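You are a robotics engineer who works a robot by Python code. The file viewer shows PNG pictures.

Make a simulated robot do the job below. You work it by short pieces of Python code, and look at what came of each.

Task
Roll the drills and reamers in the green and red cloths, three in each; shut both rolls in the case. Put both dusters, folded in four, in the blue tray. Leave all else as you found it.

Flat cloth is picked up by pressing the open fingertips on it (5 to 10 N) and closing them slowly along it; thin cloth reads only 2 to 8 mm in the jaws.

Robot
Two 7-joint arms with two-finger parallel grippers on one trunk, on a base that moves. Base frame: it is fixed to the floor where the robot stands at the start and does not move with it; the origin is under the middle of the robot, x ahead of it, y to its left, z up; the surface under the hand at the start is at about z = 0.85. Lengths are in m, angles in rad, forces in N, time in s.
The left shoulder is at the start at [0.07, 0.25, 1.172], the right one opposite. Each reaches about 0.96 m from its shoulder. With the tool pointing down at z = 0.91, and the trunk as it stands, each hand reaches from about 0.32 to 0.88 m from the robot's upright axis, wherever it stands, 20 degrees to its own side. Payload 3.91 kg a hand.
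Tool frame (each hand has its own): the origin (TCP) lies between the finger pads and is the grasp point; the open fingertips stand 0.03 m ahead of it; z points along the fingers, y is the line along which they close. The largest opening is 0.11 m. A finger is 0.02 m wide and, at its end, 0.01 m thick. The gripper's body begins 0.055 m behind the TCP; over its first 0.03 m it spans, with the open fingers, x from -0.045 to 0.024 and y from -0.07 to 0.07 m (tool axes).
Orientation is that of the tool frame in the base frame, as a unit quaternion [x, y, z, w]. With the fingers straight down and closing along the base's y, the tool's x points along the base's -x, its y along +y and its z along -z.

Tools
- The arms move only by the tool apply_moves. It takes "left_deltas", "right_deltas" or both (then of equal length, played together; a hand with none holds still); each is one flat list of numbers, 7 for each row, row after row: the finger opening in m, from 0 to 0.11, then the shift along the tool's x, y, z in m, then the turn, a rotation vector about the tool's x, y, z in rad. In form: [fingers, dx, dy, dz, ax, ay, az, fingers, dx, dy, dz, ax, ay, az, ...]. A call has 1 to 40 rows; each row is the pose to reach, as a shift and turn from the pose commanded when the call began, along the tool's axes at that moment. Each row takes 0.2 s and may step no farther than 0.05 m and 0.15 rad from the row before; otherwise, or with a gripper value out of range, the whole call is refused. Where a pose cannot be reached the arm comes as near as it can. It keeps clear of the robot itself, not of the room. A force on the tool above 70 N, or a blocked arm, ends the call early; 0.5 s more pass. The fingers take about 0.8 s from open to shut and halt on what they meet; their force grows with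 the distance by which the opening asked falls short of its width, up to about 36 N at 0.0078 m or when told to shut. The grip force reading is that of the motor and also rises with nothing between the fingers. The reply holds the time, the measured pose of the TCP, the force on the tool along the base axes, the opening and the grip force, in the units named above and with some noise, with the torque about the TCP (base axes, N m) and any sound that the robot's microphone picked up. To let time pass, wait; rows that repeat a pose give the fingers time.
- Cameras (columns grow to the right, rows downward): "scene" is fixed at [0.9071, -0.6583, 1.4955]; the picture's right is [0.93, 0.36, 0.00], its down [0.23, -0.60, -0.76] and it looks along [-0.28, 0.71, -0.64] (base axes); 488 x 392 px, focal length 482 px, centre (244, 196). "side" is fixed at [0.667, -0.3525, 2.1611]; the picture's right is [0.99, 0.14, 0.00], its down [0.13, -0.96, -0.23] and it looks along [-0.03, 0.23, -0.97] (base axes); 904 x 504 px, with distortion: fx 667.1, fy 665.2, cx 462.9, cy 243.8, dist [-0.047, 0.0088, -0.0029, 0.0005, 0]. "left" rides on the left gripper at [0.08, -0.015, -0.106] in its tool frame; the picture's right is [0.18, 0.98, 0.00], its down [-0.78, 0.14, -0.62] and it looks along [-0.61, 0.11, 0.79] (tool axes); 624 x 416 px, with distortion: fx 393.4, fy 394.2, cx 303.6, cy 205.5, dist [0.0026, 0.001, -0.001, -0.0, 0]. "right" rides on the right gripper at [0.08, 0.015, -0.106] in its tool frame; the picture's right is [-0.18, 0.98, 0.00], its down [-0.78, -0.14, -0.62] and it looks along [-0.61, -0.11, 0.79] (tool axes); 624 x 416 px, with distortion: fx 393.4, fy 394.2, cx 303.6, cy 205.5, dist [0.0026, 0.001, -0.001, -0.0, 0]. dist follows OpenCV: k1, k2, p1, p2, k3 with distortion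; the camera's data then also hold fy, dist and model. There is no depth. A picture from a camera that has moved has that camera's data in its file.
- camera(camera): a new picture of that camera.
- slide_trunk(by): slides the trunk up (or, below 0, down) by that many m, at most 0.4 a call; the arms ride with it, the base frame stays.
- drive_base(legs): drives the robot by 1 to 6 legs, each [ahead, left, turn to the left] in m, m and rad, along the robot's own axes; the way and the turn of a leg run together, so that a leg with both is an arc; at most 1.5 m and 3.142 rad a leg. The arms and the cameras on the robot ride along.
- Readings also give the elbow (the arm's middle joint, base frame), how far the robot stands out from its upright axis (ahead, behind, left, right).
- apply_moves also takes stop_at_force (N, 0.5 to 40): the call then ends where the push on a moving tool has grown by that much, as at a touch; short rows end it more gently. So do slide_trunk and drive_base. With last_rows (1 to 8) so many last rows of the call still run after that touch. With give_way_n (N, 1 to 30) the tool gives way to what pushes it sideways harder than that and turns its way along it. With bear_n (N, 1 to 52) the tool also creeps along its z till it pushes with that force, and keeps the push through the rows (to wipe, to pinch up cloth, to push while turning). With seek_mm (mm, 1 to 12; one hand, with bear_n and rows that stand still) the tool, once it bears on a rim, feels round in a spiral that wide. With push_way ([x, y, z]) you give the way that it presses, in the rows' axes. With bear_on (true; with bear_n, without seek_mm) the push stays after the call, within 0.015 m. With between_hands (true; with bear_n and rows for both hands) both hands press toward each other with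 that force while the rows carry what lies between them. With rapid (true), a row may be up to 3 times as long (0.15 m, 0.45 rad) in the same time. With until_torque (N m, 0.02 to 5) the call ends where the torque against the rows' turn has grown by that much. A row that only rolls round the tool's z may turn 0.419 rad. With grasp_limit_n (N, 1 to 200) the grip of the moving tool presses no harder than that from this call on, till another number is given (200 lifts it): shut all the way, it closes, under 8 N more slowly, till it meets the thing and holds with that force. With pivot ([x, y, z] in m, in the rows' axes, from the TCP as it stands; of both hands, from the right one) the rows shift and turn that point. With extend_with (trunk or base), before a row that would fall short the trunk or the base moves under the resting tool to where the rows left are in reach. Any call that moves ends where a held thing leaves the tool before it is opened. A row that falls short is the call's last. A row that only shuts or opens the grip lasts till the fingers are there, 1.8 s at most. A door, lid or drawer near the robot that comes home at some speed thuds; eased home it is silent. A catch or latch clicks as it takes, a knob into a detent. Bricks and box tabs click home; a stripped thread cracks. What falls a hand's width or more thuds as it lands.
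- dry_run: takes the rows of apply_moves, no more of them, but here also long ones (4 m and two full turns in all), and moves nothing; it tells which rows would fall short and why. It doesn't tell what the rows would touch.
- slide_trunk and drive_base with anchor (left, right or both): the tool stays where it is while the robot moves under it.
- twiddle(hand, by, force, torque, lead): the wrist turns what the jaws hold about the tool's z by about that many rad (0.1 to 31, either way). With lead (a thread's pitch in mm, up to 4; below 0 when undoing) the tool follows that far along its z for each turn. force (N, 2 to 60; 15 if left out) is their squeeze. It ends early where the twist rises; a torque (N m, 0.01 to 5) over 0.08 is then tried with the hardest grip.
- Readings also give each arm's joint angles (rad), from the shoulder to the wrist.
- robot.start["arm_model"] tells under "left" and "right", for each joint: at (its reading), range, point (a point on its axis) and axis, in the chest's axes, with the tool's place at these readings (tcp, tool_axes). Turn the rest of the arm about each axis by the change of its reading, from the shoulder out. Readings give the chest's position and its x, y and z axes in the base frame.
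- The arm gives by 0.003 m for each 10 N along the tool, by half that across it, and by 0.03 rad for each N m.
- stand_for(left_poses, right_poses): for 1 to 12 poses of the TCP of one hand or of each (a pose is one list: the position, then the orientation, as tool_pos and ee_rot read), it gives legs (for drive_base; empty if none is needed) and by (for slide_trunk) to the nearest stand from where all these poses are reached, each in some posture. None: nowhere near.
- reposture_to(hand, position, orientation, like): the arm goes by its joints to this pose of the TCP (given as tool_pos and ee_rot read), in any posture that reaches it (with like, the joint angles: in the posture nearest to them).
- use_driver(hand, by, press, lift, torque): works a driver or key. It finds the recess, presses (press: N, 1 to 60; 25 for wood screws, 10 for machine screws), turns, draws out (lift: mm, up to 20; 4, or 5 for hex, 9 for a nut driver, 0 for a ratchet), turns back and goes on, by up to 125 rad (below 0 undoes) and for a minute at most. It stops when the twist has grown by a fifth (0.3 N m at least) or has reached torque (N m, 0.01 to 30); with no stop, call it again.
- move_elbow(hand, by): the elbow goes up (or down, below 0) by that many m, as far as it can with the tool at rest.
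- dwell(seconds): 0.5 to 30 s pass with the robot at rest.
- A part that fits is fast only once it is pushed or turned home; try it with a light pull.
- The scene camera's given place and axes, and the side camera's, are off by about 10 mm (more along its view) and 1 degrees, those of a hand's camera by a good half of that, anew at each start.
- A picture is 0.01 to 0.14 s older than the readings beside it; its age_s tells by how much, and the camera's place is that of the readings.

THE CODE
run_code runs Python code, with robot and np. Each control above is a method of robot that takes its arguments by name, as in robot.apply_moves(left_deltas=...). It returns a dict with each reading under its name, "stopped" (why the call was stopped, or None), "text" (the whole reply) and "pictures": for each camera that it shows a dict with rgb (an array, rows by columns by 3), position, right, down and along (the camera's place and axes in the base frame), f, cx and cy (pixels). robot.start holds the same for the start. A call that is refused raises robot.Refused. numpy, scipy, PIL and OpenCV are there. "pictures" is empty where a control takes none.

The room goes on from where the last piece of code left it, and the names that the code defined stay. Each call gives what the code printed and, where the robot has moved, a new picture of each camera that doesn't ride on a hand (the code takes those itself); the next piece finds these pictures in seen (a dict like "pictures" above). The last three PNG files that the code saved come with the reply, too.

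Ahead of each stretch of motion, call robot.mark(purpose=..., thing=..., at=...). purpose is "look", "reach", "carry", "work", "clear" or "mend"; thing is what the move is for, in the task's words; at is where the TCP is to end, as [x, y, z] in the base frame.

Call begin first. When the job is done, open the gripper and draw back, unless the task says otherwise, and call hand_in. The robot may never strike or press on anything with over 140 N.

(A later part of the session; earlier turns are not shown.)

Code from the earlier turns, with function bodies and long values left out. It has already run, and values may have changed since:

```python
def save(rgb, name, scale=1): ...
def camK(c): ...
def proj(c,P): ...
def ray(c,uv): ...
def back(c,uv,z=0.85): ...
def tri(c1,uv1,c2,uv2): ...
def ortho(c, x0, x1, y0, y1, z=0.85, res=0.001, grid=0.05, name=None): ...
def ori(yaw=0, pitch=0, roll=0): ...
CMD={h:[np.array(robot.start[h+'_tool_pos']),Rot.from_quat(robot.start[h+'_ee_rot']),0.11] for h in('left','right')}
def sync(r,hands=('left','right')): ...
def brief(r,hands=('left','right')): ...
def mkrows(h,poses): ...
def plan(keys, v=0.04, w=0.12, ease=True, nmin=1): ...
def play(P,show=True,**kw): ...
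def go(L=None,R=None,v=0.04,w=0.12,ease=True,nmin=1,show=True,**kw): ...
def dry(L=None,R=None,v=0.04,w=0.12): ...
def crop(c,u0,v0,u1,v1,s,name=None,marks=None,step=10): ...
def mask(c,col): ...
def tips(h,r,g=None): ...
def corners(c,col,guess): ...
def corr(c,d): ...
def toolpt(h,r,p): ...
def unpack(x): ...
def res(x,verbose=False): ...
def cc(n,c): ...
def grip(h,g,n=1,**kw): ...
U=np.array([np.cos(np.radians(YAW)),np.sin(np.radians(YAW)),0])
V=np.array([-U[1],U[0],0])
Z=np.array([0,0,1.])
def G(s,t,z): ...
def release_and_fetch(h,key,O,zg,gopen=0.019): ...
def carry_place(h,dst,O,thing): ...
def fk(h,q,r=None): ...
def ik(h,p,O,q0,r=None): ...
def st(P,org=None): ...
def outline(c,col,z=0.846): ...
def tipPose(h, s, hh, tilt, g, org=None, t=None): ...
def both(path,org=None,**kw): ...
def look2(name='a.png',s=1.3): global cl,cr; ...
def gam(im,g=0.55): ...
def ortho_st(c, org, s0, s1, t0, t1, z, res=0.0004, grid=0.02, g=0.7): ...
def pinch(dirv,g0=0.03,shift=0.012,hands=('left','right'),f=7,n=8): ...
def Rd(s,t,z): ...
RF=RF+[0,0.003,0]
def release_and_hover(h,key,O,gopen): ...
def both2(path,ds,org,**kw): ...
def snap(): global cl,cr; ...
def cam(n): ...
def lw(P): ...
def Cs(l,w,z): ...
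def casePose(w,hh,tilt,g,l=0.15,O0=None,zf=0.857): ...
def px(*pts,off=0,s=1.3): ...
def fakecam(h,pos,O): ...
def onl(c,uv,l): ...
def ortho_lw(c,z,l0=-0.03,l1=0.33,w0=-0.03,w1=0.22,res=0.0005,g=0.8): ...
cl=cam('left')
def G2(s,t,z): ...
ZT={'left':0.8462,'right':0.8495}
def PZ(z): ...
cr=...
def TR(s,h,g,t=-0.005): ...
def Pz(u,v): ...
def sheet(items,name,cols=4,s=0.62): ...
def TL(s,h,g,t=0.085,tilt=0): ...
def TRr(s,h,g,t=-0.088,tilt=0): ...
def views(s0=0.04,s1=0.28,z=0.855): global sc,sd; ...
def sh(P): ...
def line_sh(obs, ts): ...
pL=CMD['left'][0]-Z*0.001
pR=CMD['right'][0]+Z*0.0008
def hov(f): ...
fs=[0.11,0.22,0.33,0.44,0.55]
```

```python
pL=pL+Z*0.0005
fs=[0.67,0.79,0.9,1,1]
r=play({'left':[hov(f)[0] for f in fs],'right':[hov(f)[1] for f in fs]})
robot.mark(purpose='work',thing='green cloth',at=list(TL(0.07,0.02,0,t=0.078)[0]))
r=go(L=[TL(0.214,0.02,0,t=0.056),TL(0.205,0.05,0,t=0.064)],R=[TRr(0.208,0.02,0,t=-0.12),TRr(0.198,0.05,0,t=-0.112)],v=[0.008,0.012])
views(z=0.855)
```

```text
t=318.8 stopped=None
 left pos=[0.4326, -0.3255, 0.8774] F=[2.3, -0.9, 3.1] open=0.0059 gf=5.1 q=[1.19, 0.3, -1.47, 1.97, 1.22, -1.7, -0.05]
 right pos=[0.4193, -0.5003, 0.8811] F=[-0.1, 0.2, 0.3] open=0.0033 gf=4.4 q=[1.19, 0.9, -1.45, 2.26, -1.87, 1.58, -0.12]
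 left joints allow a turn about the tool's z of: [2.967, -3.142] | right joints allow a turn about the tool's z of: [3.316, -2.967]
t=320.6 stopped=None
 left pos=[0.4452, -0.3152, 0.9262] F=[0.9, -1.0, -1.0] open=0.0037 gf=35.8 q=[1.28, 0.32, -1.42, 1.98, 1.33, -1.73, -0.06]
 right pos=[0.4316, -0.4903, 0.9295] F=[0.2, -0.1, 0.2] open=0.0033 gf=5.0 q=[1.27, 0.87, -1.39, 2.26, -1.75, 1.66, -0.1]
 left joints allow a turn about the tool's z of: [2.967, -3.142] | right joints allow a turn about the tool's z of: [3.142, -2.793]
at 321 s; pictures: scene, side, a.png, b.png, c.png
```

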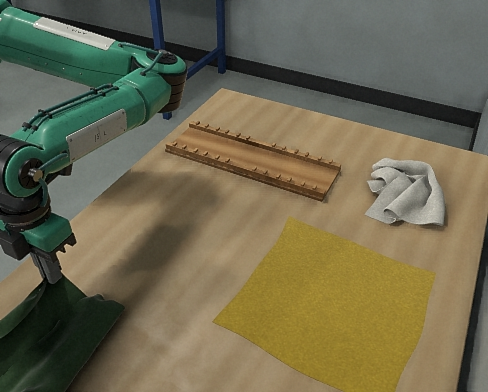

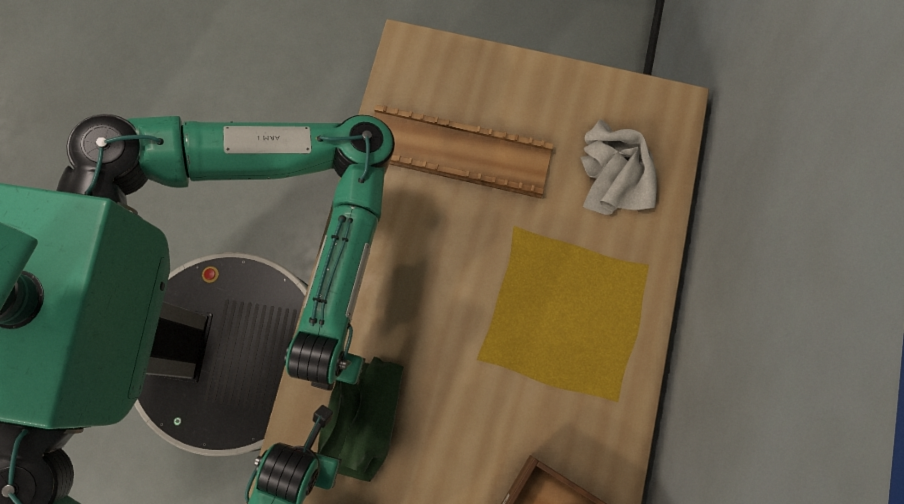

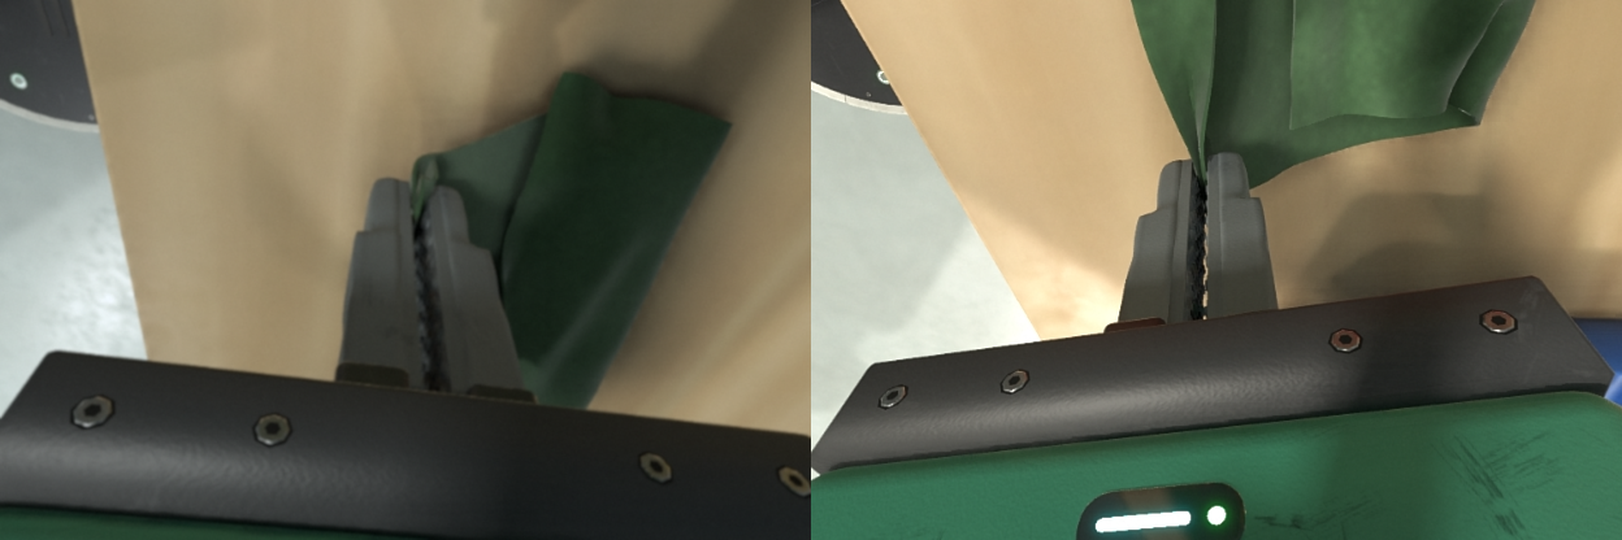

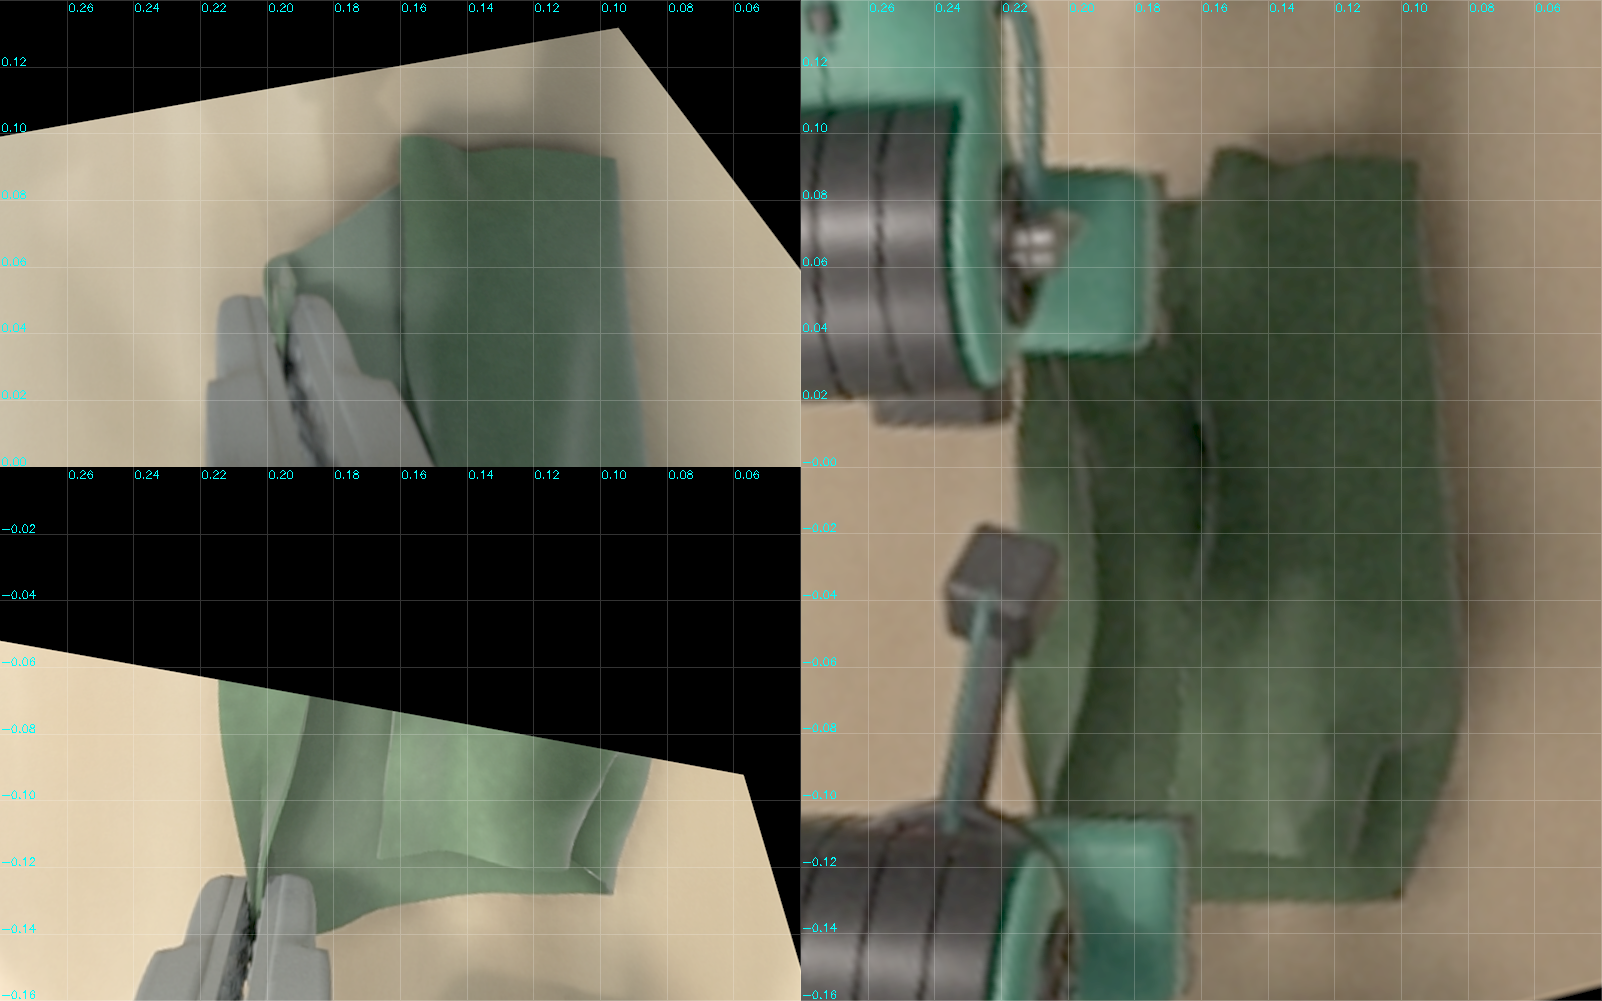

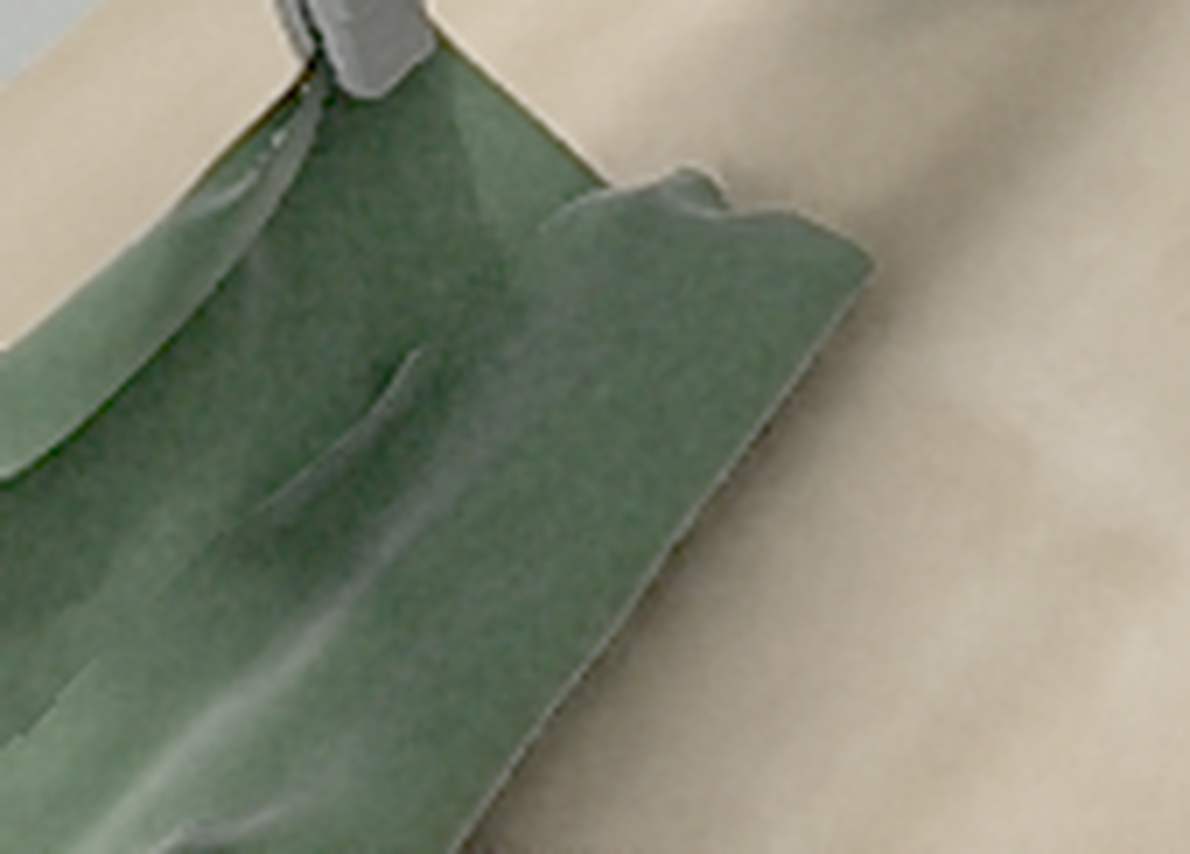

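```python
r=go(L=[TL(0.185,0.074,0,t=0.072),TL(0.158,0.097,0,t=0.076)],R=[TRr(0.172,0.078,0,t=-0.104),TRr(0.14,0.104,0,t=-0.099)],v=0.009)
views(z=0.86)
```

```text
t=323.4 stopped=None
 left pos=[0.4926, -0.3084, 0.9737] F=[0.5, -0.8, -0.8] open=0.0037 gf=35.6 q=[1.41, 0.33, -1.41, 1.88, 1.45, -1.72, -0.16]
 right pos=[0.491, -0.4847, 0.9836] F=[-0.1, 0.2, 0.0] open=0.0033 gf=4.1 q=[1.37, 0.8, -1.32, 2.09, -1.64, 1.73, -0.19]
 left joints allow a turn about the tool's z of: [2.793, -3.142] | right joints allow a turn about the tool's z of: [3.142, -2.793]
at 325 s; pictures: scene, side, a.png, b.png, c.png
```

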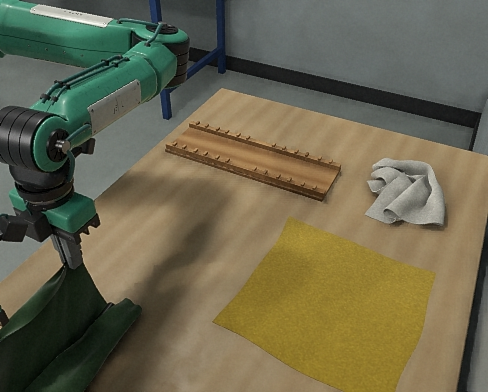

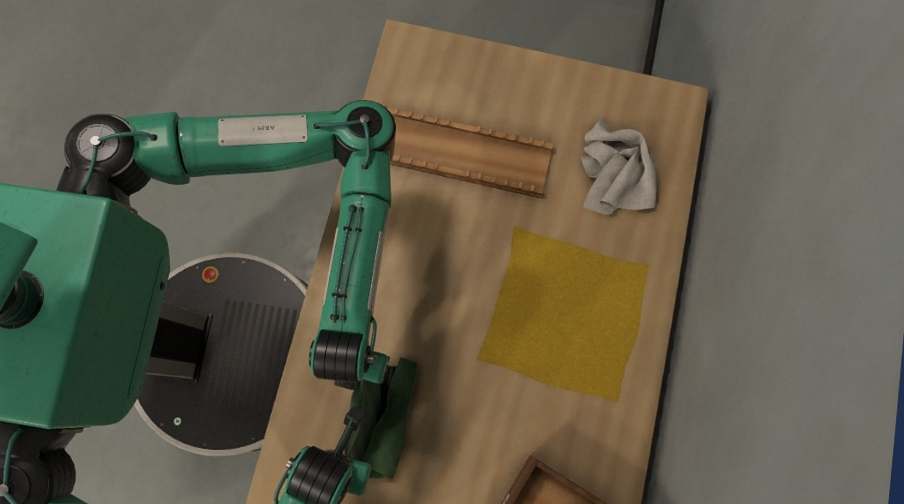

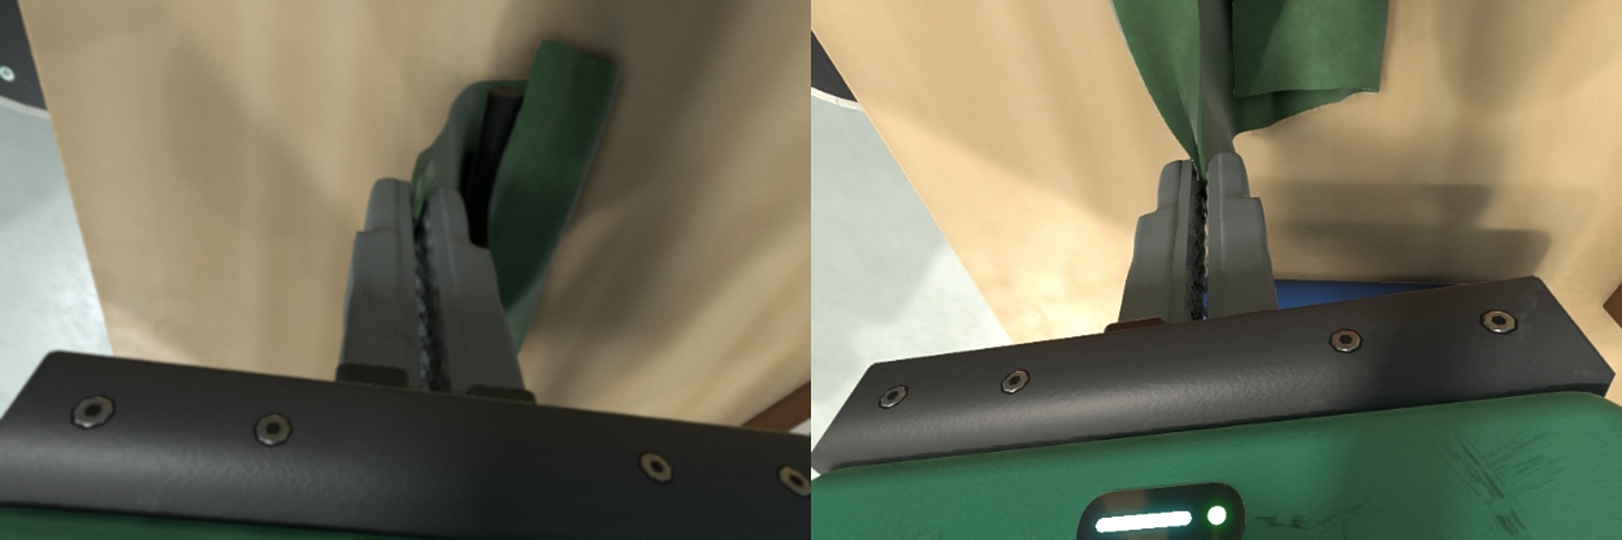

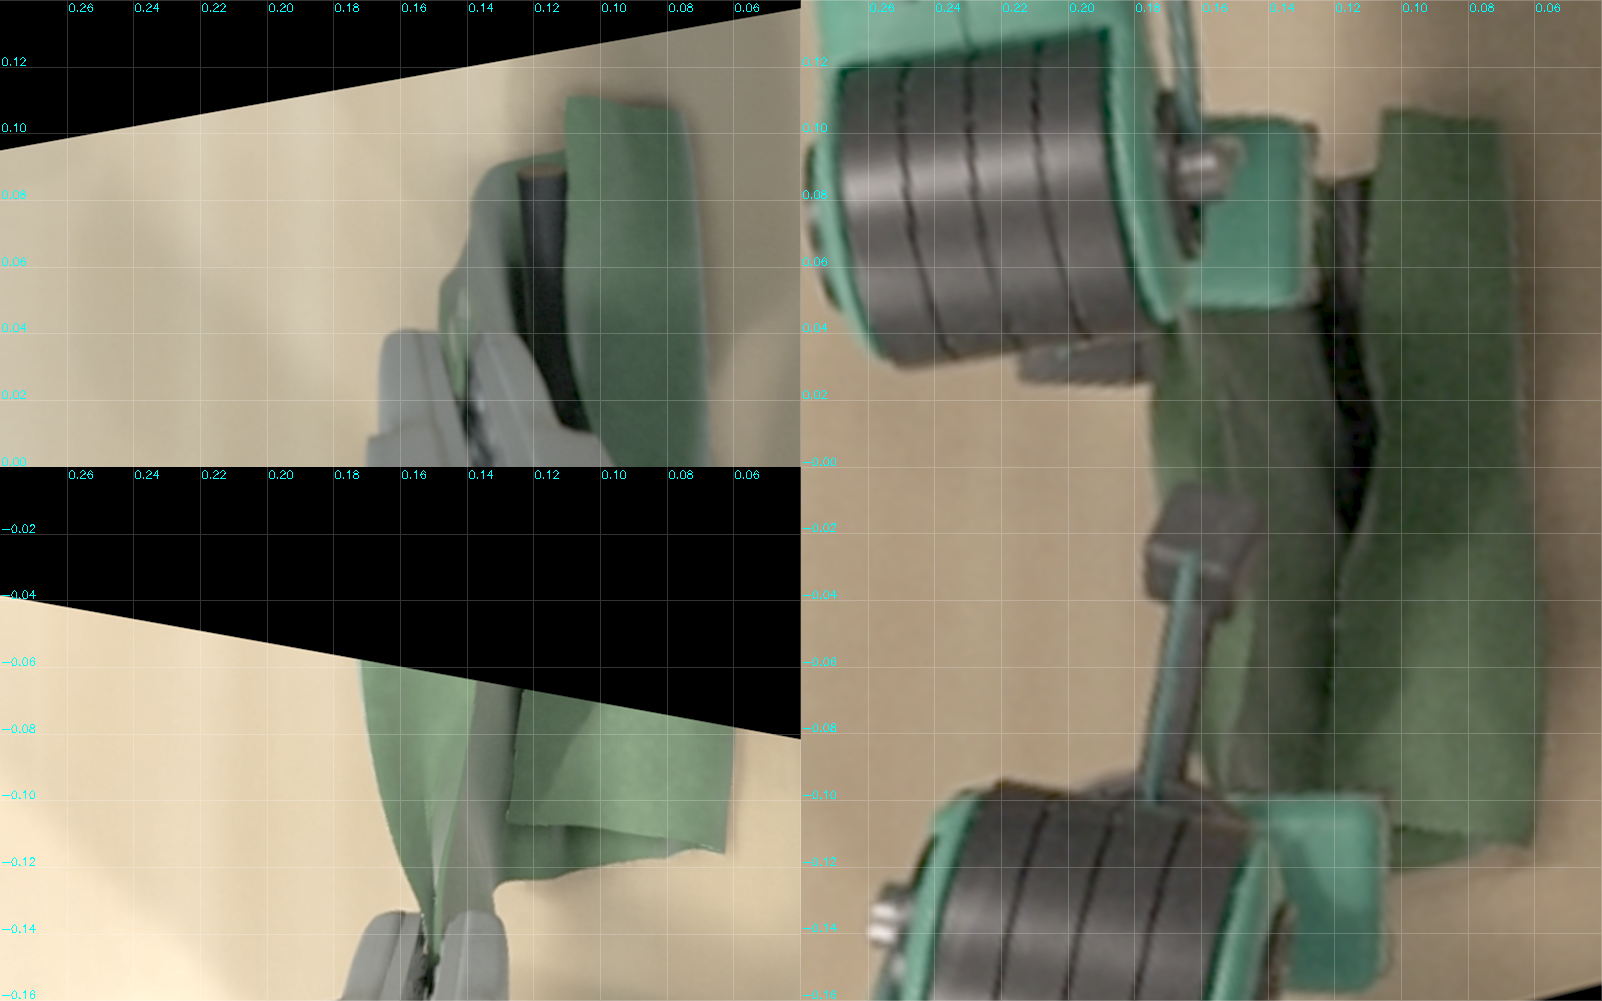

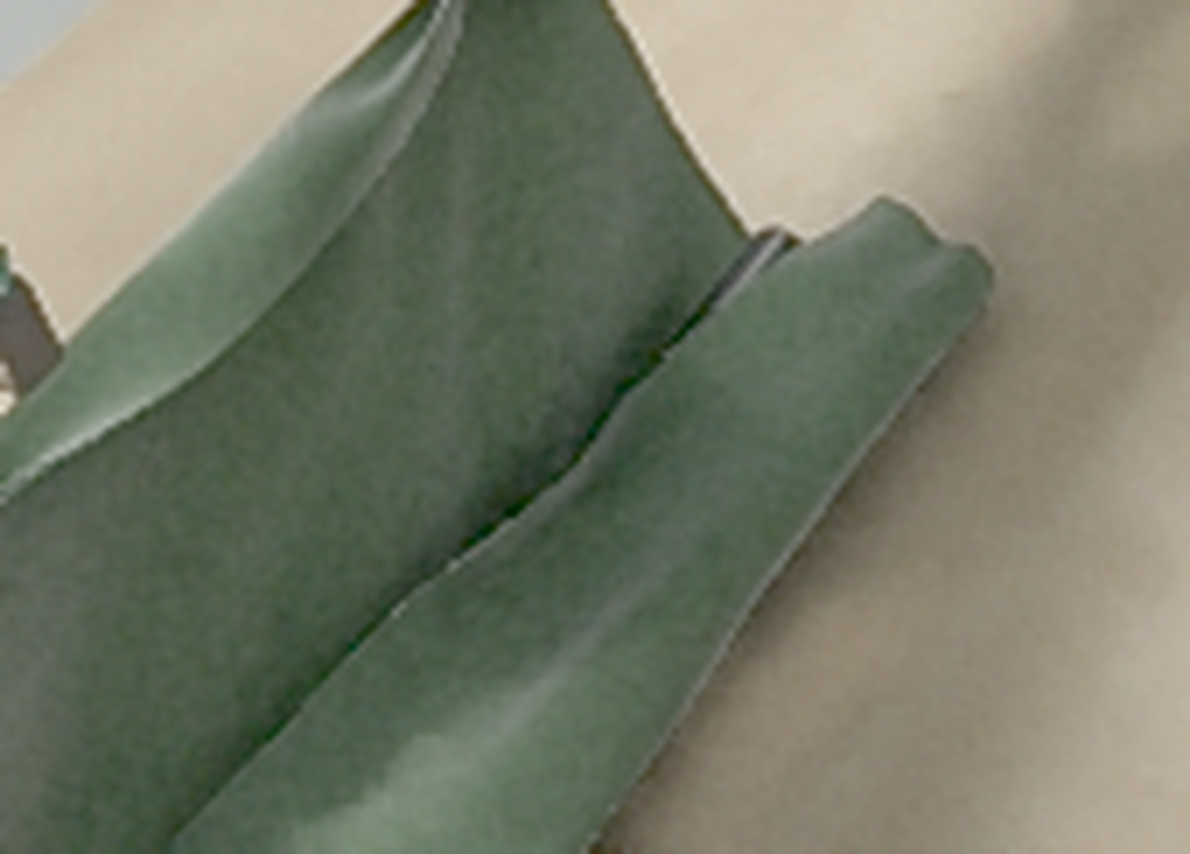

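```python
robot.mark(purpose='work',thing='green cloth',at=list(TL(0.05,0.014,0,t=0.088)[0]))
r=go(L=[TL(0.128,0.099,0,t=0.081),TL(0.087,0.087,0,t=0.086),TL(0.059,0.059,0,t=0.088),TL(0.050,0.03,0,t=0.088),TL(0.050,0.016,0,t=0.088)],
     R=[TRr(0.111,0.105,0,t=-0.094),TRr(0.067,0.093,0,t=-0.089),TRr(0.036,0.062,0,t=-0.087),TRr(0.026,0.03,0,t=-0.087),TRr(0.026,0.016,0,t=-0.087)],v=[0.015,0.018,0.018,0.015,0.008])
views(s0=-0.04,s1=0.18,z=0.858)
```

```text
t=328.1 stopped=None
 left pos=[0.6018, -0.3091, 0.8925] F=[0.0, -0.2, -0.2] open=0.0037 gf=36.3 q=[1.34, 0.26, -1.48, 1.5, 1.34, -1.58, -0.46]
 right pos=[0.6051, -0.4855, 0.8954] F=[0.0, -0.2, 0.0] open=0.0033 gf=4.7 q=[1.3, 0.67, -1.41, 1.69, -1.79, 1.59, -0.46]
 left joints allow a turn about the tool's z of: [2.443, -3.665] | right joints allow a turn about the tool's z of: [3.665, -2.443]
at 328 s; pictures: scene, side, a.png, b.png, c.png
```

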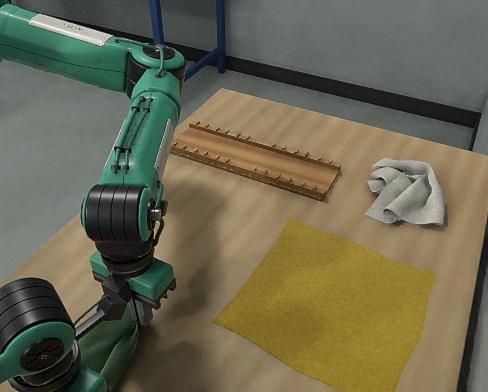

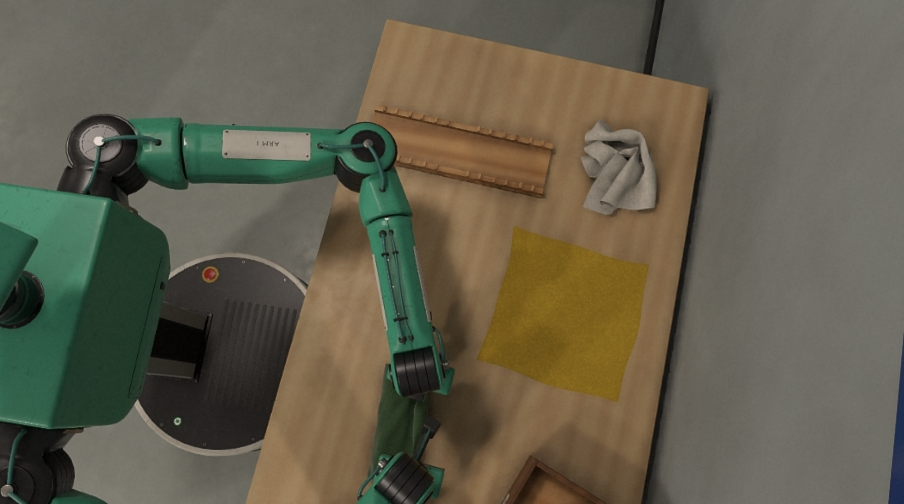

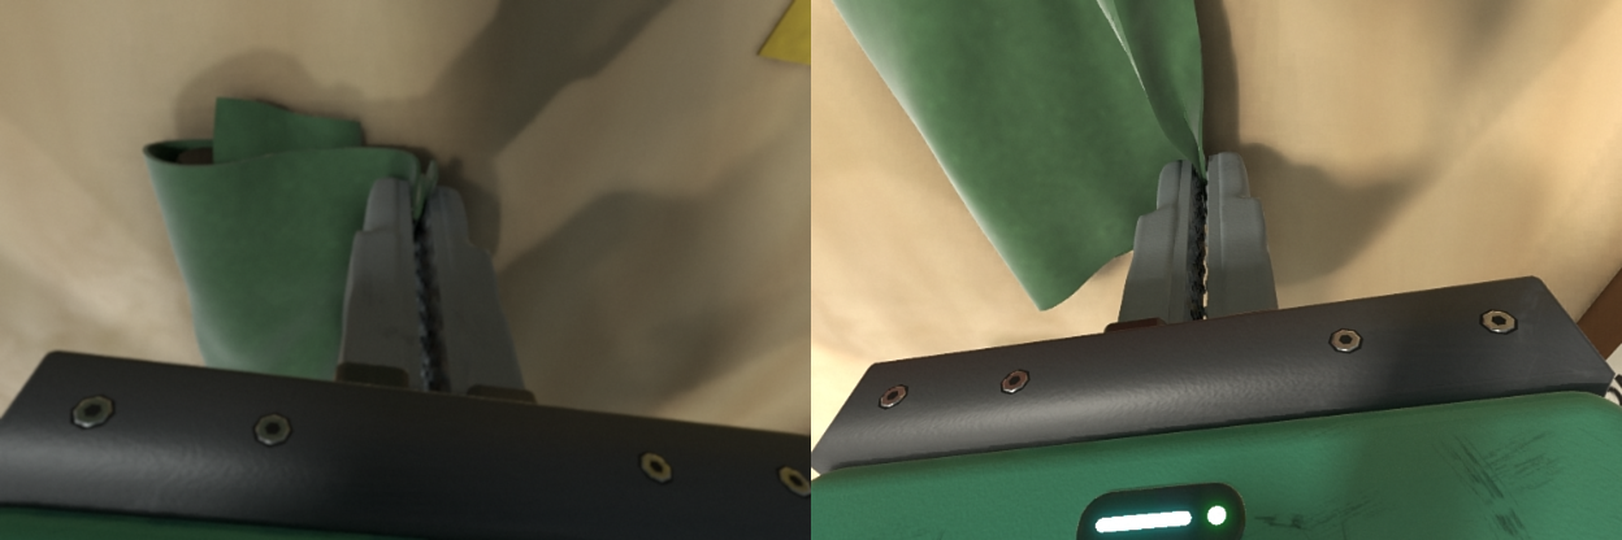

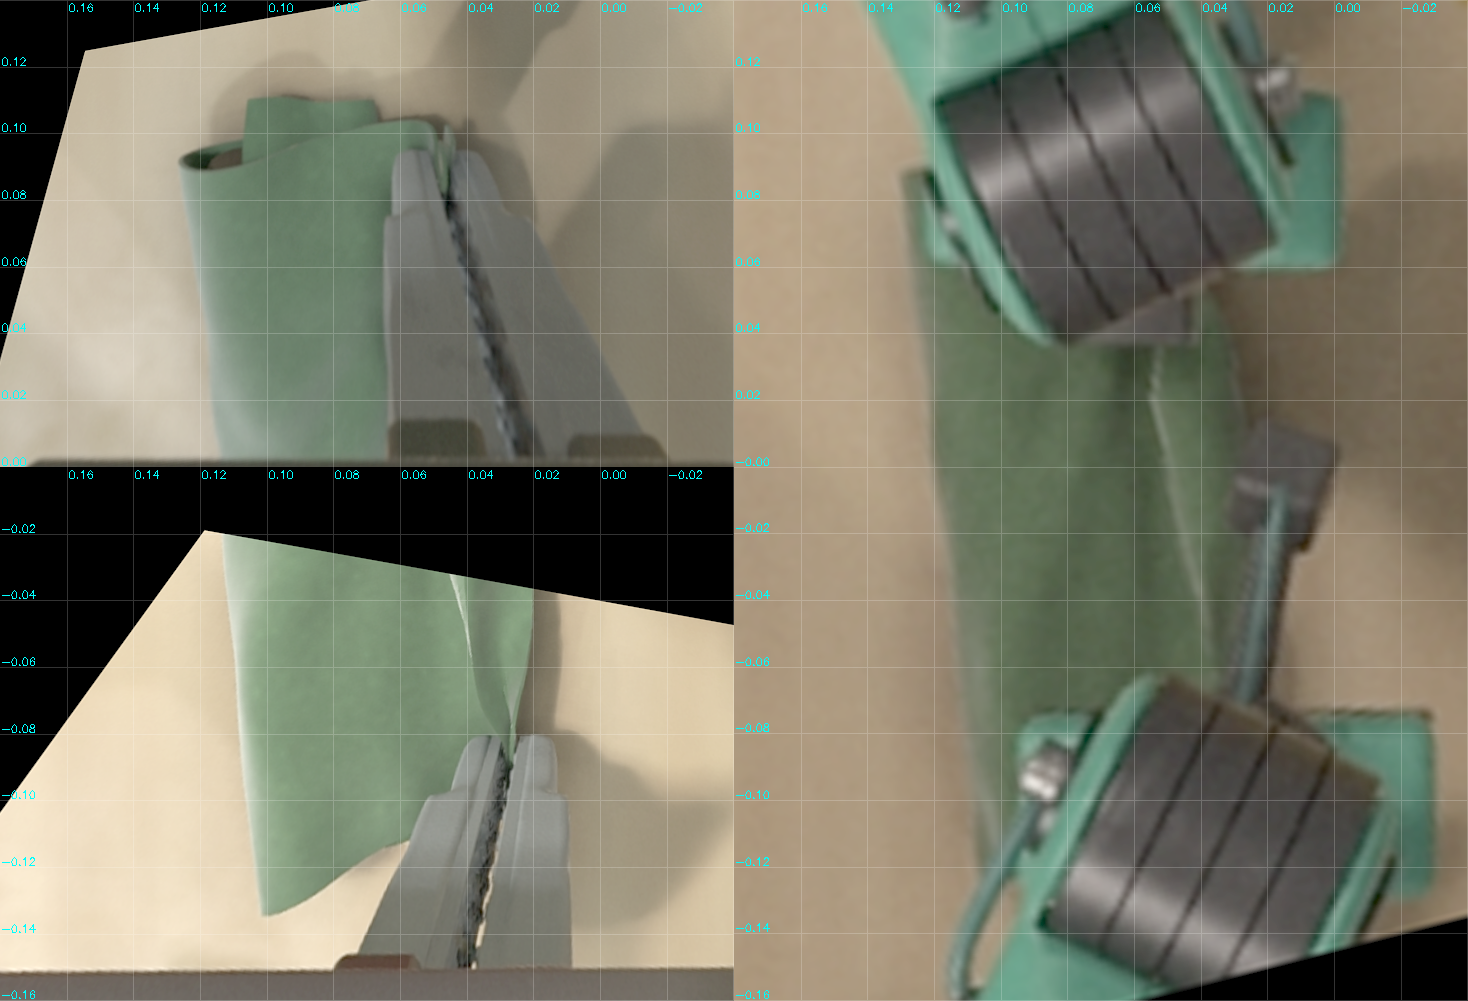

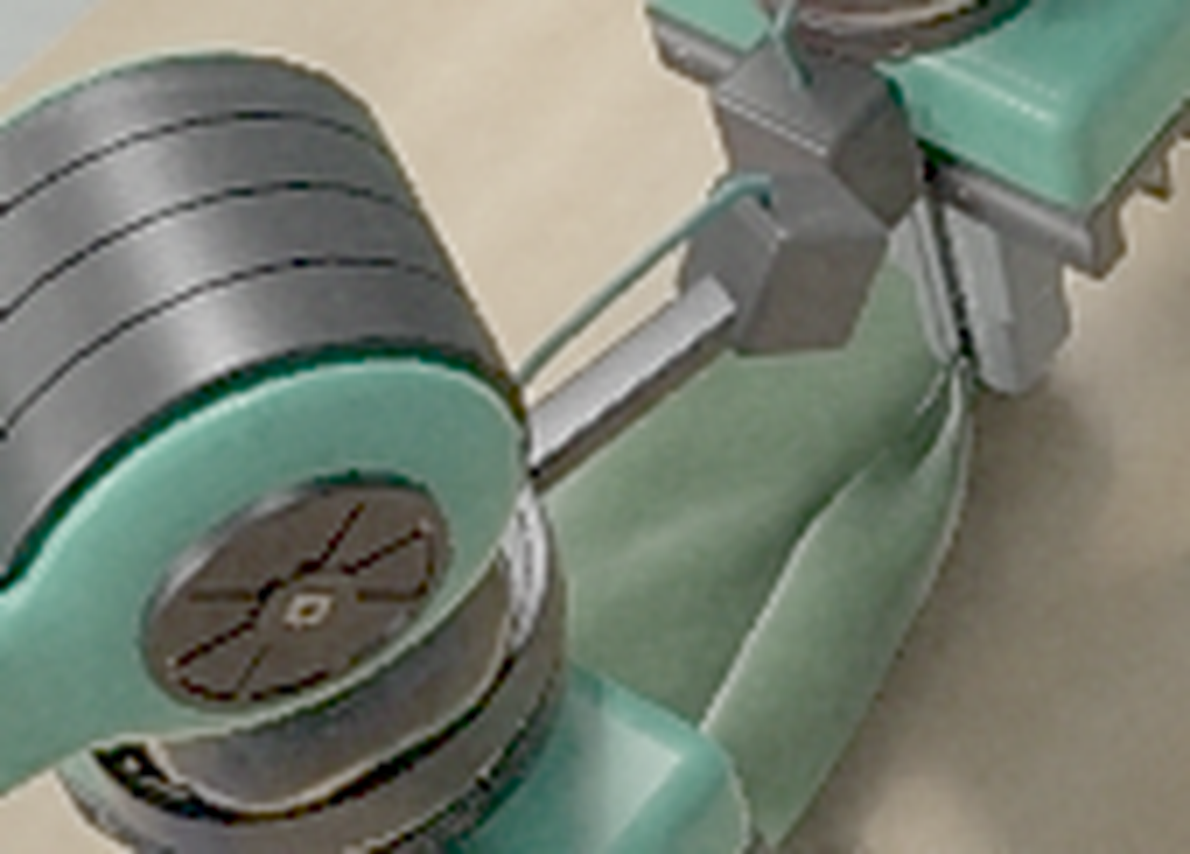

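```python
r=go(L=[TL(0.033,0.012,0.036,t=0.088),TL(0.01,0.007,0.05,t=0.088),TL(-0.022,0.005,0.055,t=0.088),TL(-0.04,0.02,0.055,t=0.09)],
     R=[TRr(0.009,0.012,0.036,t=-0.087),TRr(-0.012,0.007,0.05,t=-0.087),TRr(-0.036,0.005,0.055,t=-0.087),TRr(-0.05,0.02,0.055,t=-0.087)],v=[0.005,0.009,0.011,0.012])
views(s0=-0.06,s1=0.16,z=0.852)
```

```text
t=331.1 stopped=None
 left pos=[0.6919, -0.3174, 0.8967] F=[0.2, -0.1, 0.0] open=0.0537 gf=0.0 q=[1.37, 0.13, -1.45, 1.11, 1.35, -1.57, -0.72]
 right pos=[0.6801, -0.4937, 0.8993] F=[0.0, 0.1, 0.2] open=0.0532 gf=0.2 q=[1.33, 0.56, -1.4, 1.41, -1.78, 1.58, -0.64]
 left joints allow a turn about the tool's z of: [2.269, -3.84] | right joints allow a turn about the tool's z of: [3.665, -2.269]
at 331 s; pictures: scene, side, a.png, b.png, c.png
```

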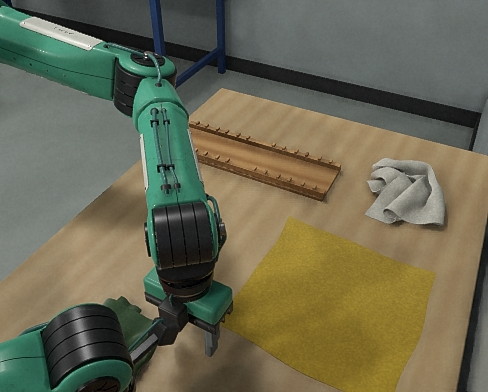

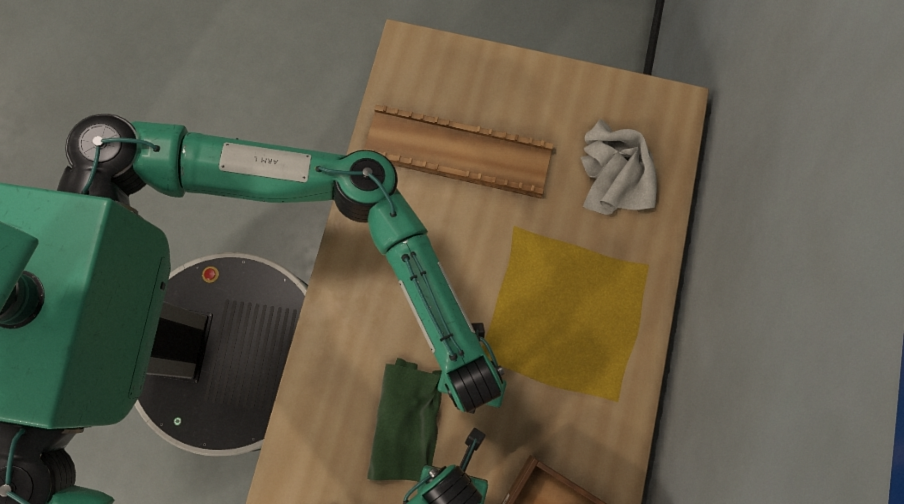

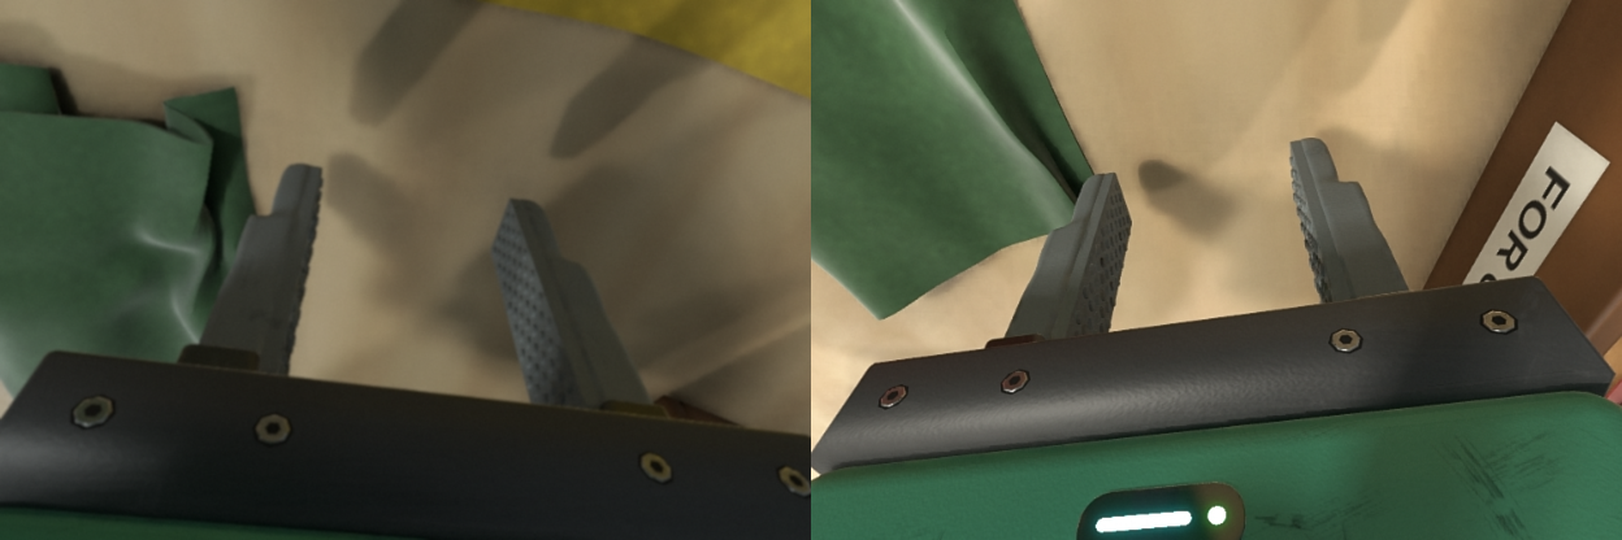

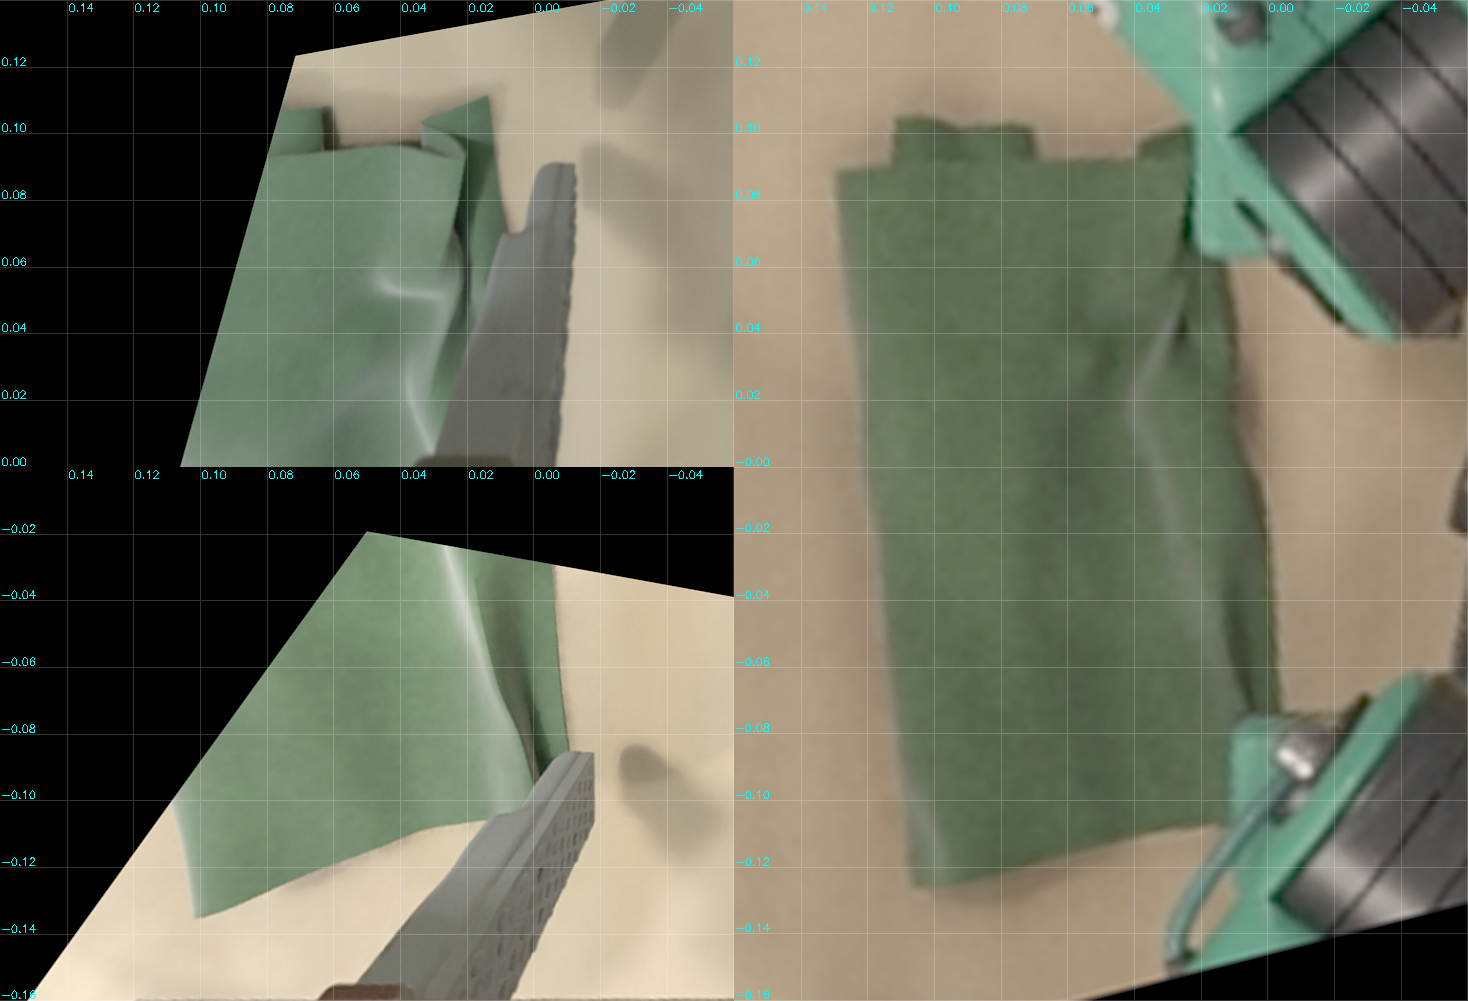

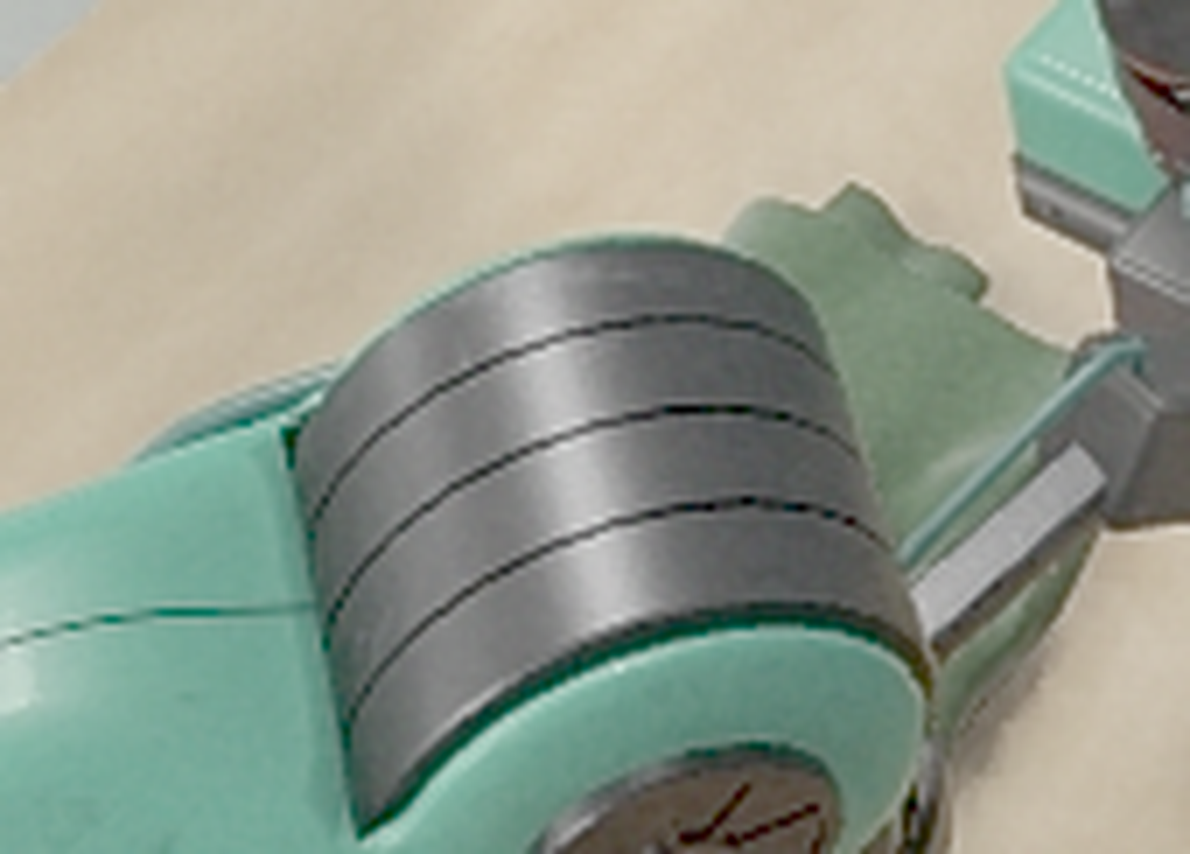

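```python
OG=ori(-90.5)
def TG(s,h,g,t=0.004): return (RF-s*U+t*V+Z*(ZT['right']+h+0.03),OG,g)
OLq=ori(-92,25)
Lk=[TL(-0.02,0.045,0.07,t=0.125),(Rd(0.075,0.2,0.945),ori(-94,15),0.1),(Rd(0.105,0.225,0.938),OLq,0.1)]
Rk=[TRr(-0.03,0.045,0.062,t=-0.08),TG(0.06,0.055,0.074,t=-0.02),TG(0.088,0.035,0.074)]
robot.mark(purpose='reach',thing='green roll',at=list(TG(0.088,0,0.07)[0]))
r=go(L=Lk,R=Rk,v=[0.025,0.04,0.025])
views(s0=-0.04,s1=0.18,z=0.856)
save(gam(np.asarray(cl['rgb'])[130:290,230:430],0.5),'c.png',6)
im2=ortho_st(cr,RF,-0.02,0.16,-0.12,0.06,0.856,res=0.0003,g=0.7); save(im2,'b.png',1.3)
```

```text
t=333.8 stopped=None
 left pos=[0.563, -0.1662, 0.9377] F=[0.5, -0.6, -0.2] open=0.1001 gf=0.0 q=[1.19, 0.78, -1.23, 1.85, 1.57, -1.34, -0.61]
 right pos=[0.5541, -0.388, 0.9139] F=[0.1, 0.1, -0.1] open=0.0744 gf=0.1 q=[1.31, 0.52, -1.42, 1.8, -1.79, 1.64, -0.3]
 left joints allow a turn about the tool's z of: [2.269, -3.491] | right joints allow a turn about the tool's z of: [3.316, -2.618]
at 334 s; pictures: scene, side, a.png, c.png, b.png
```

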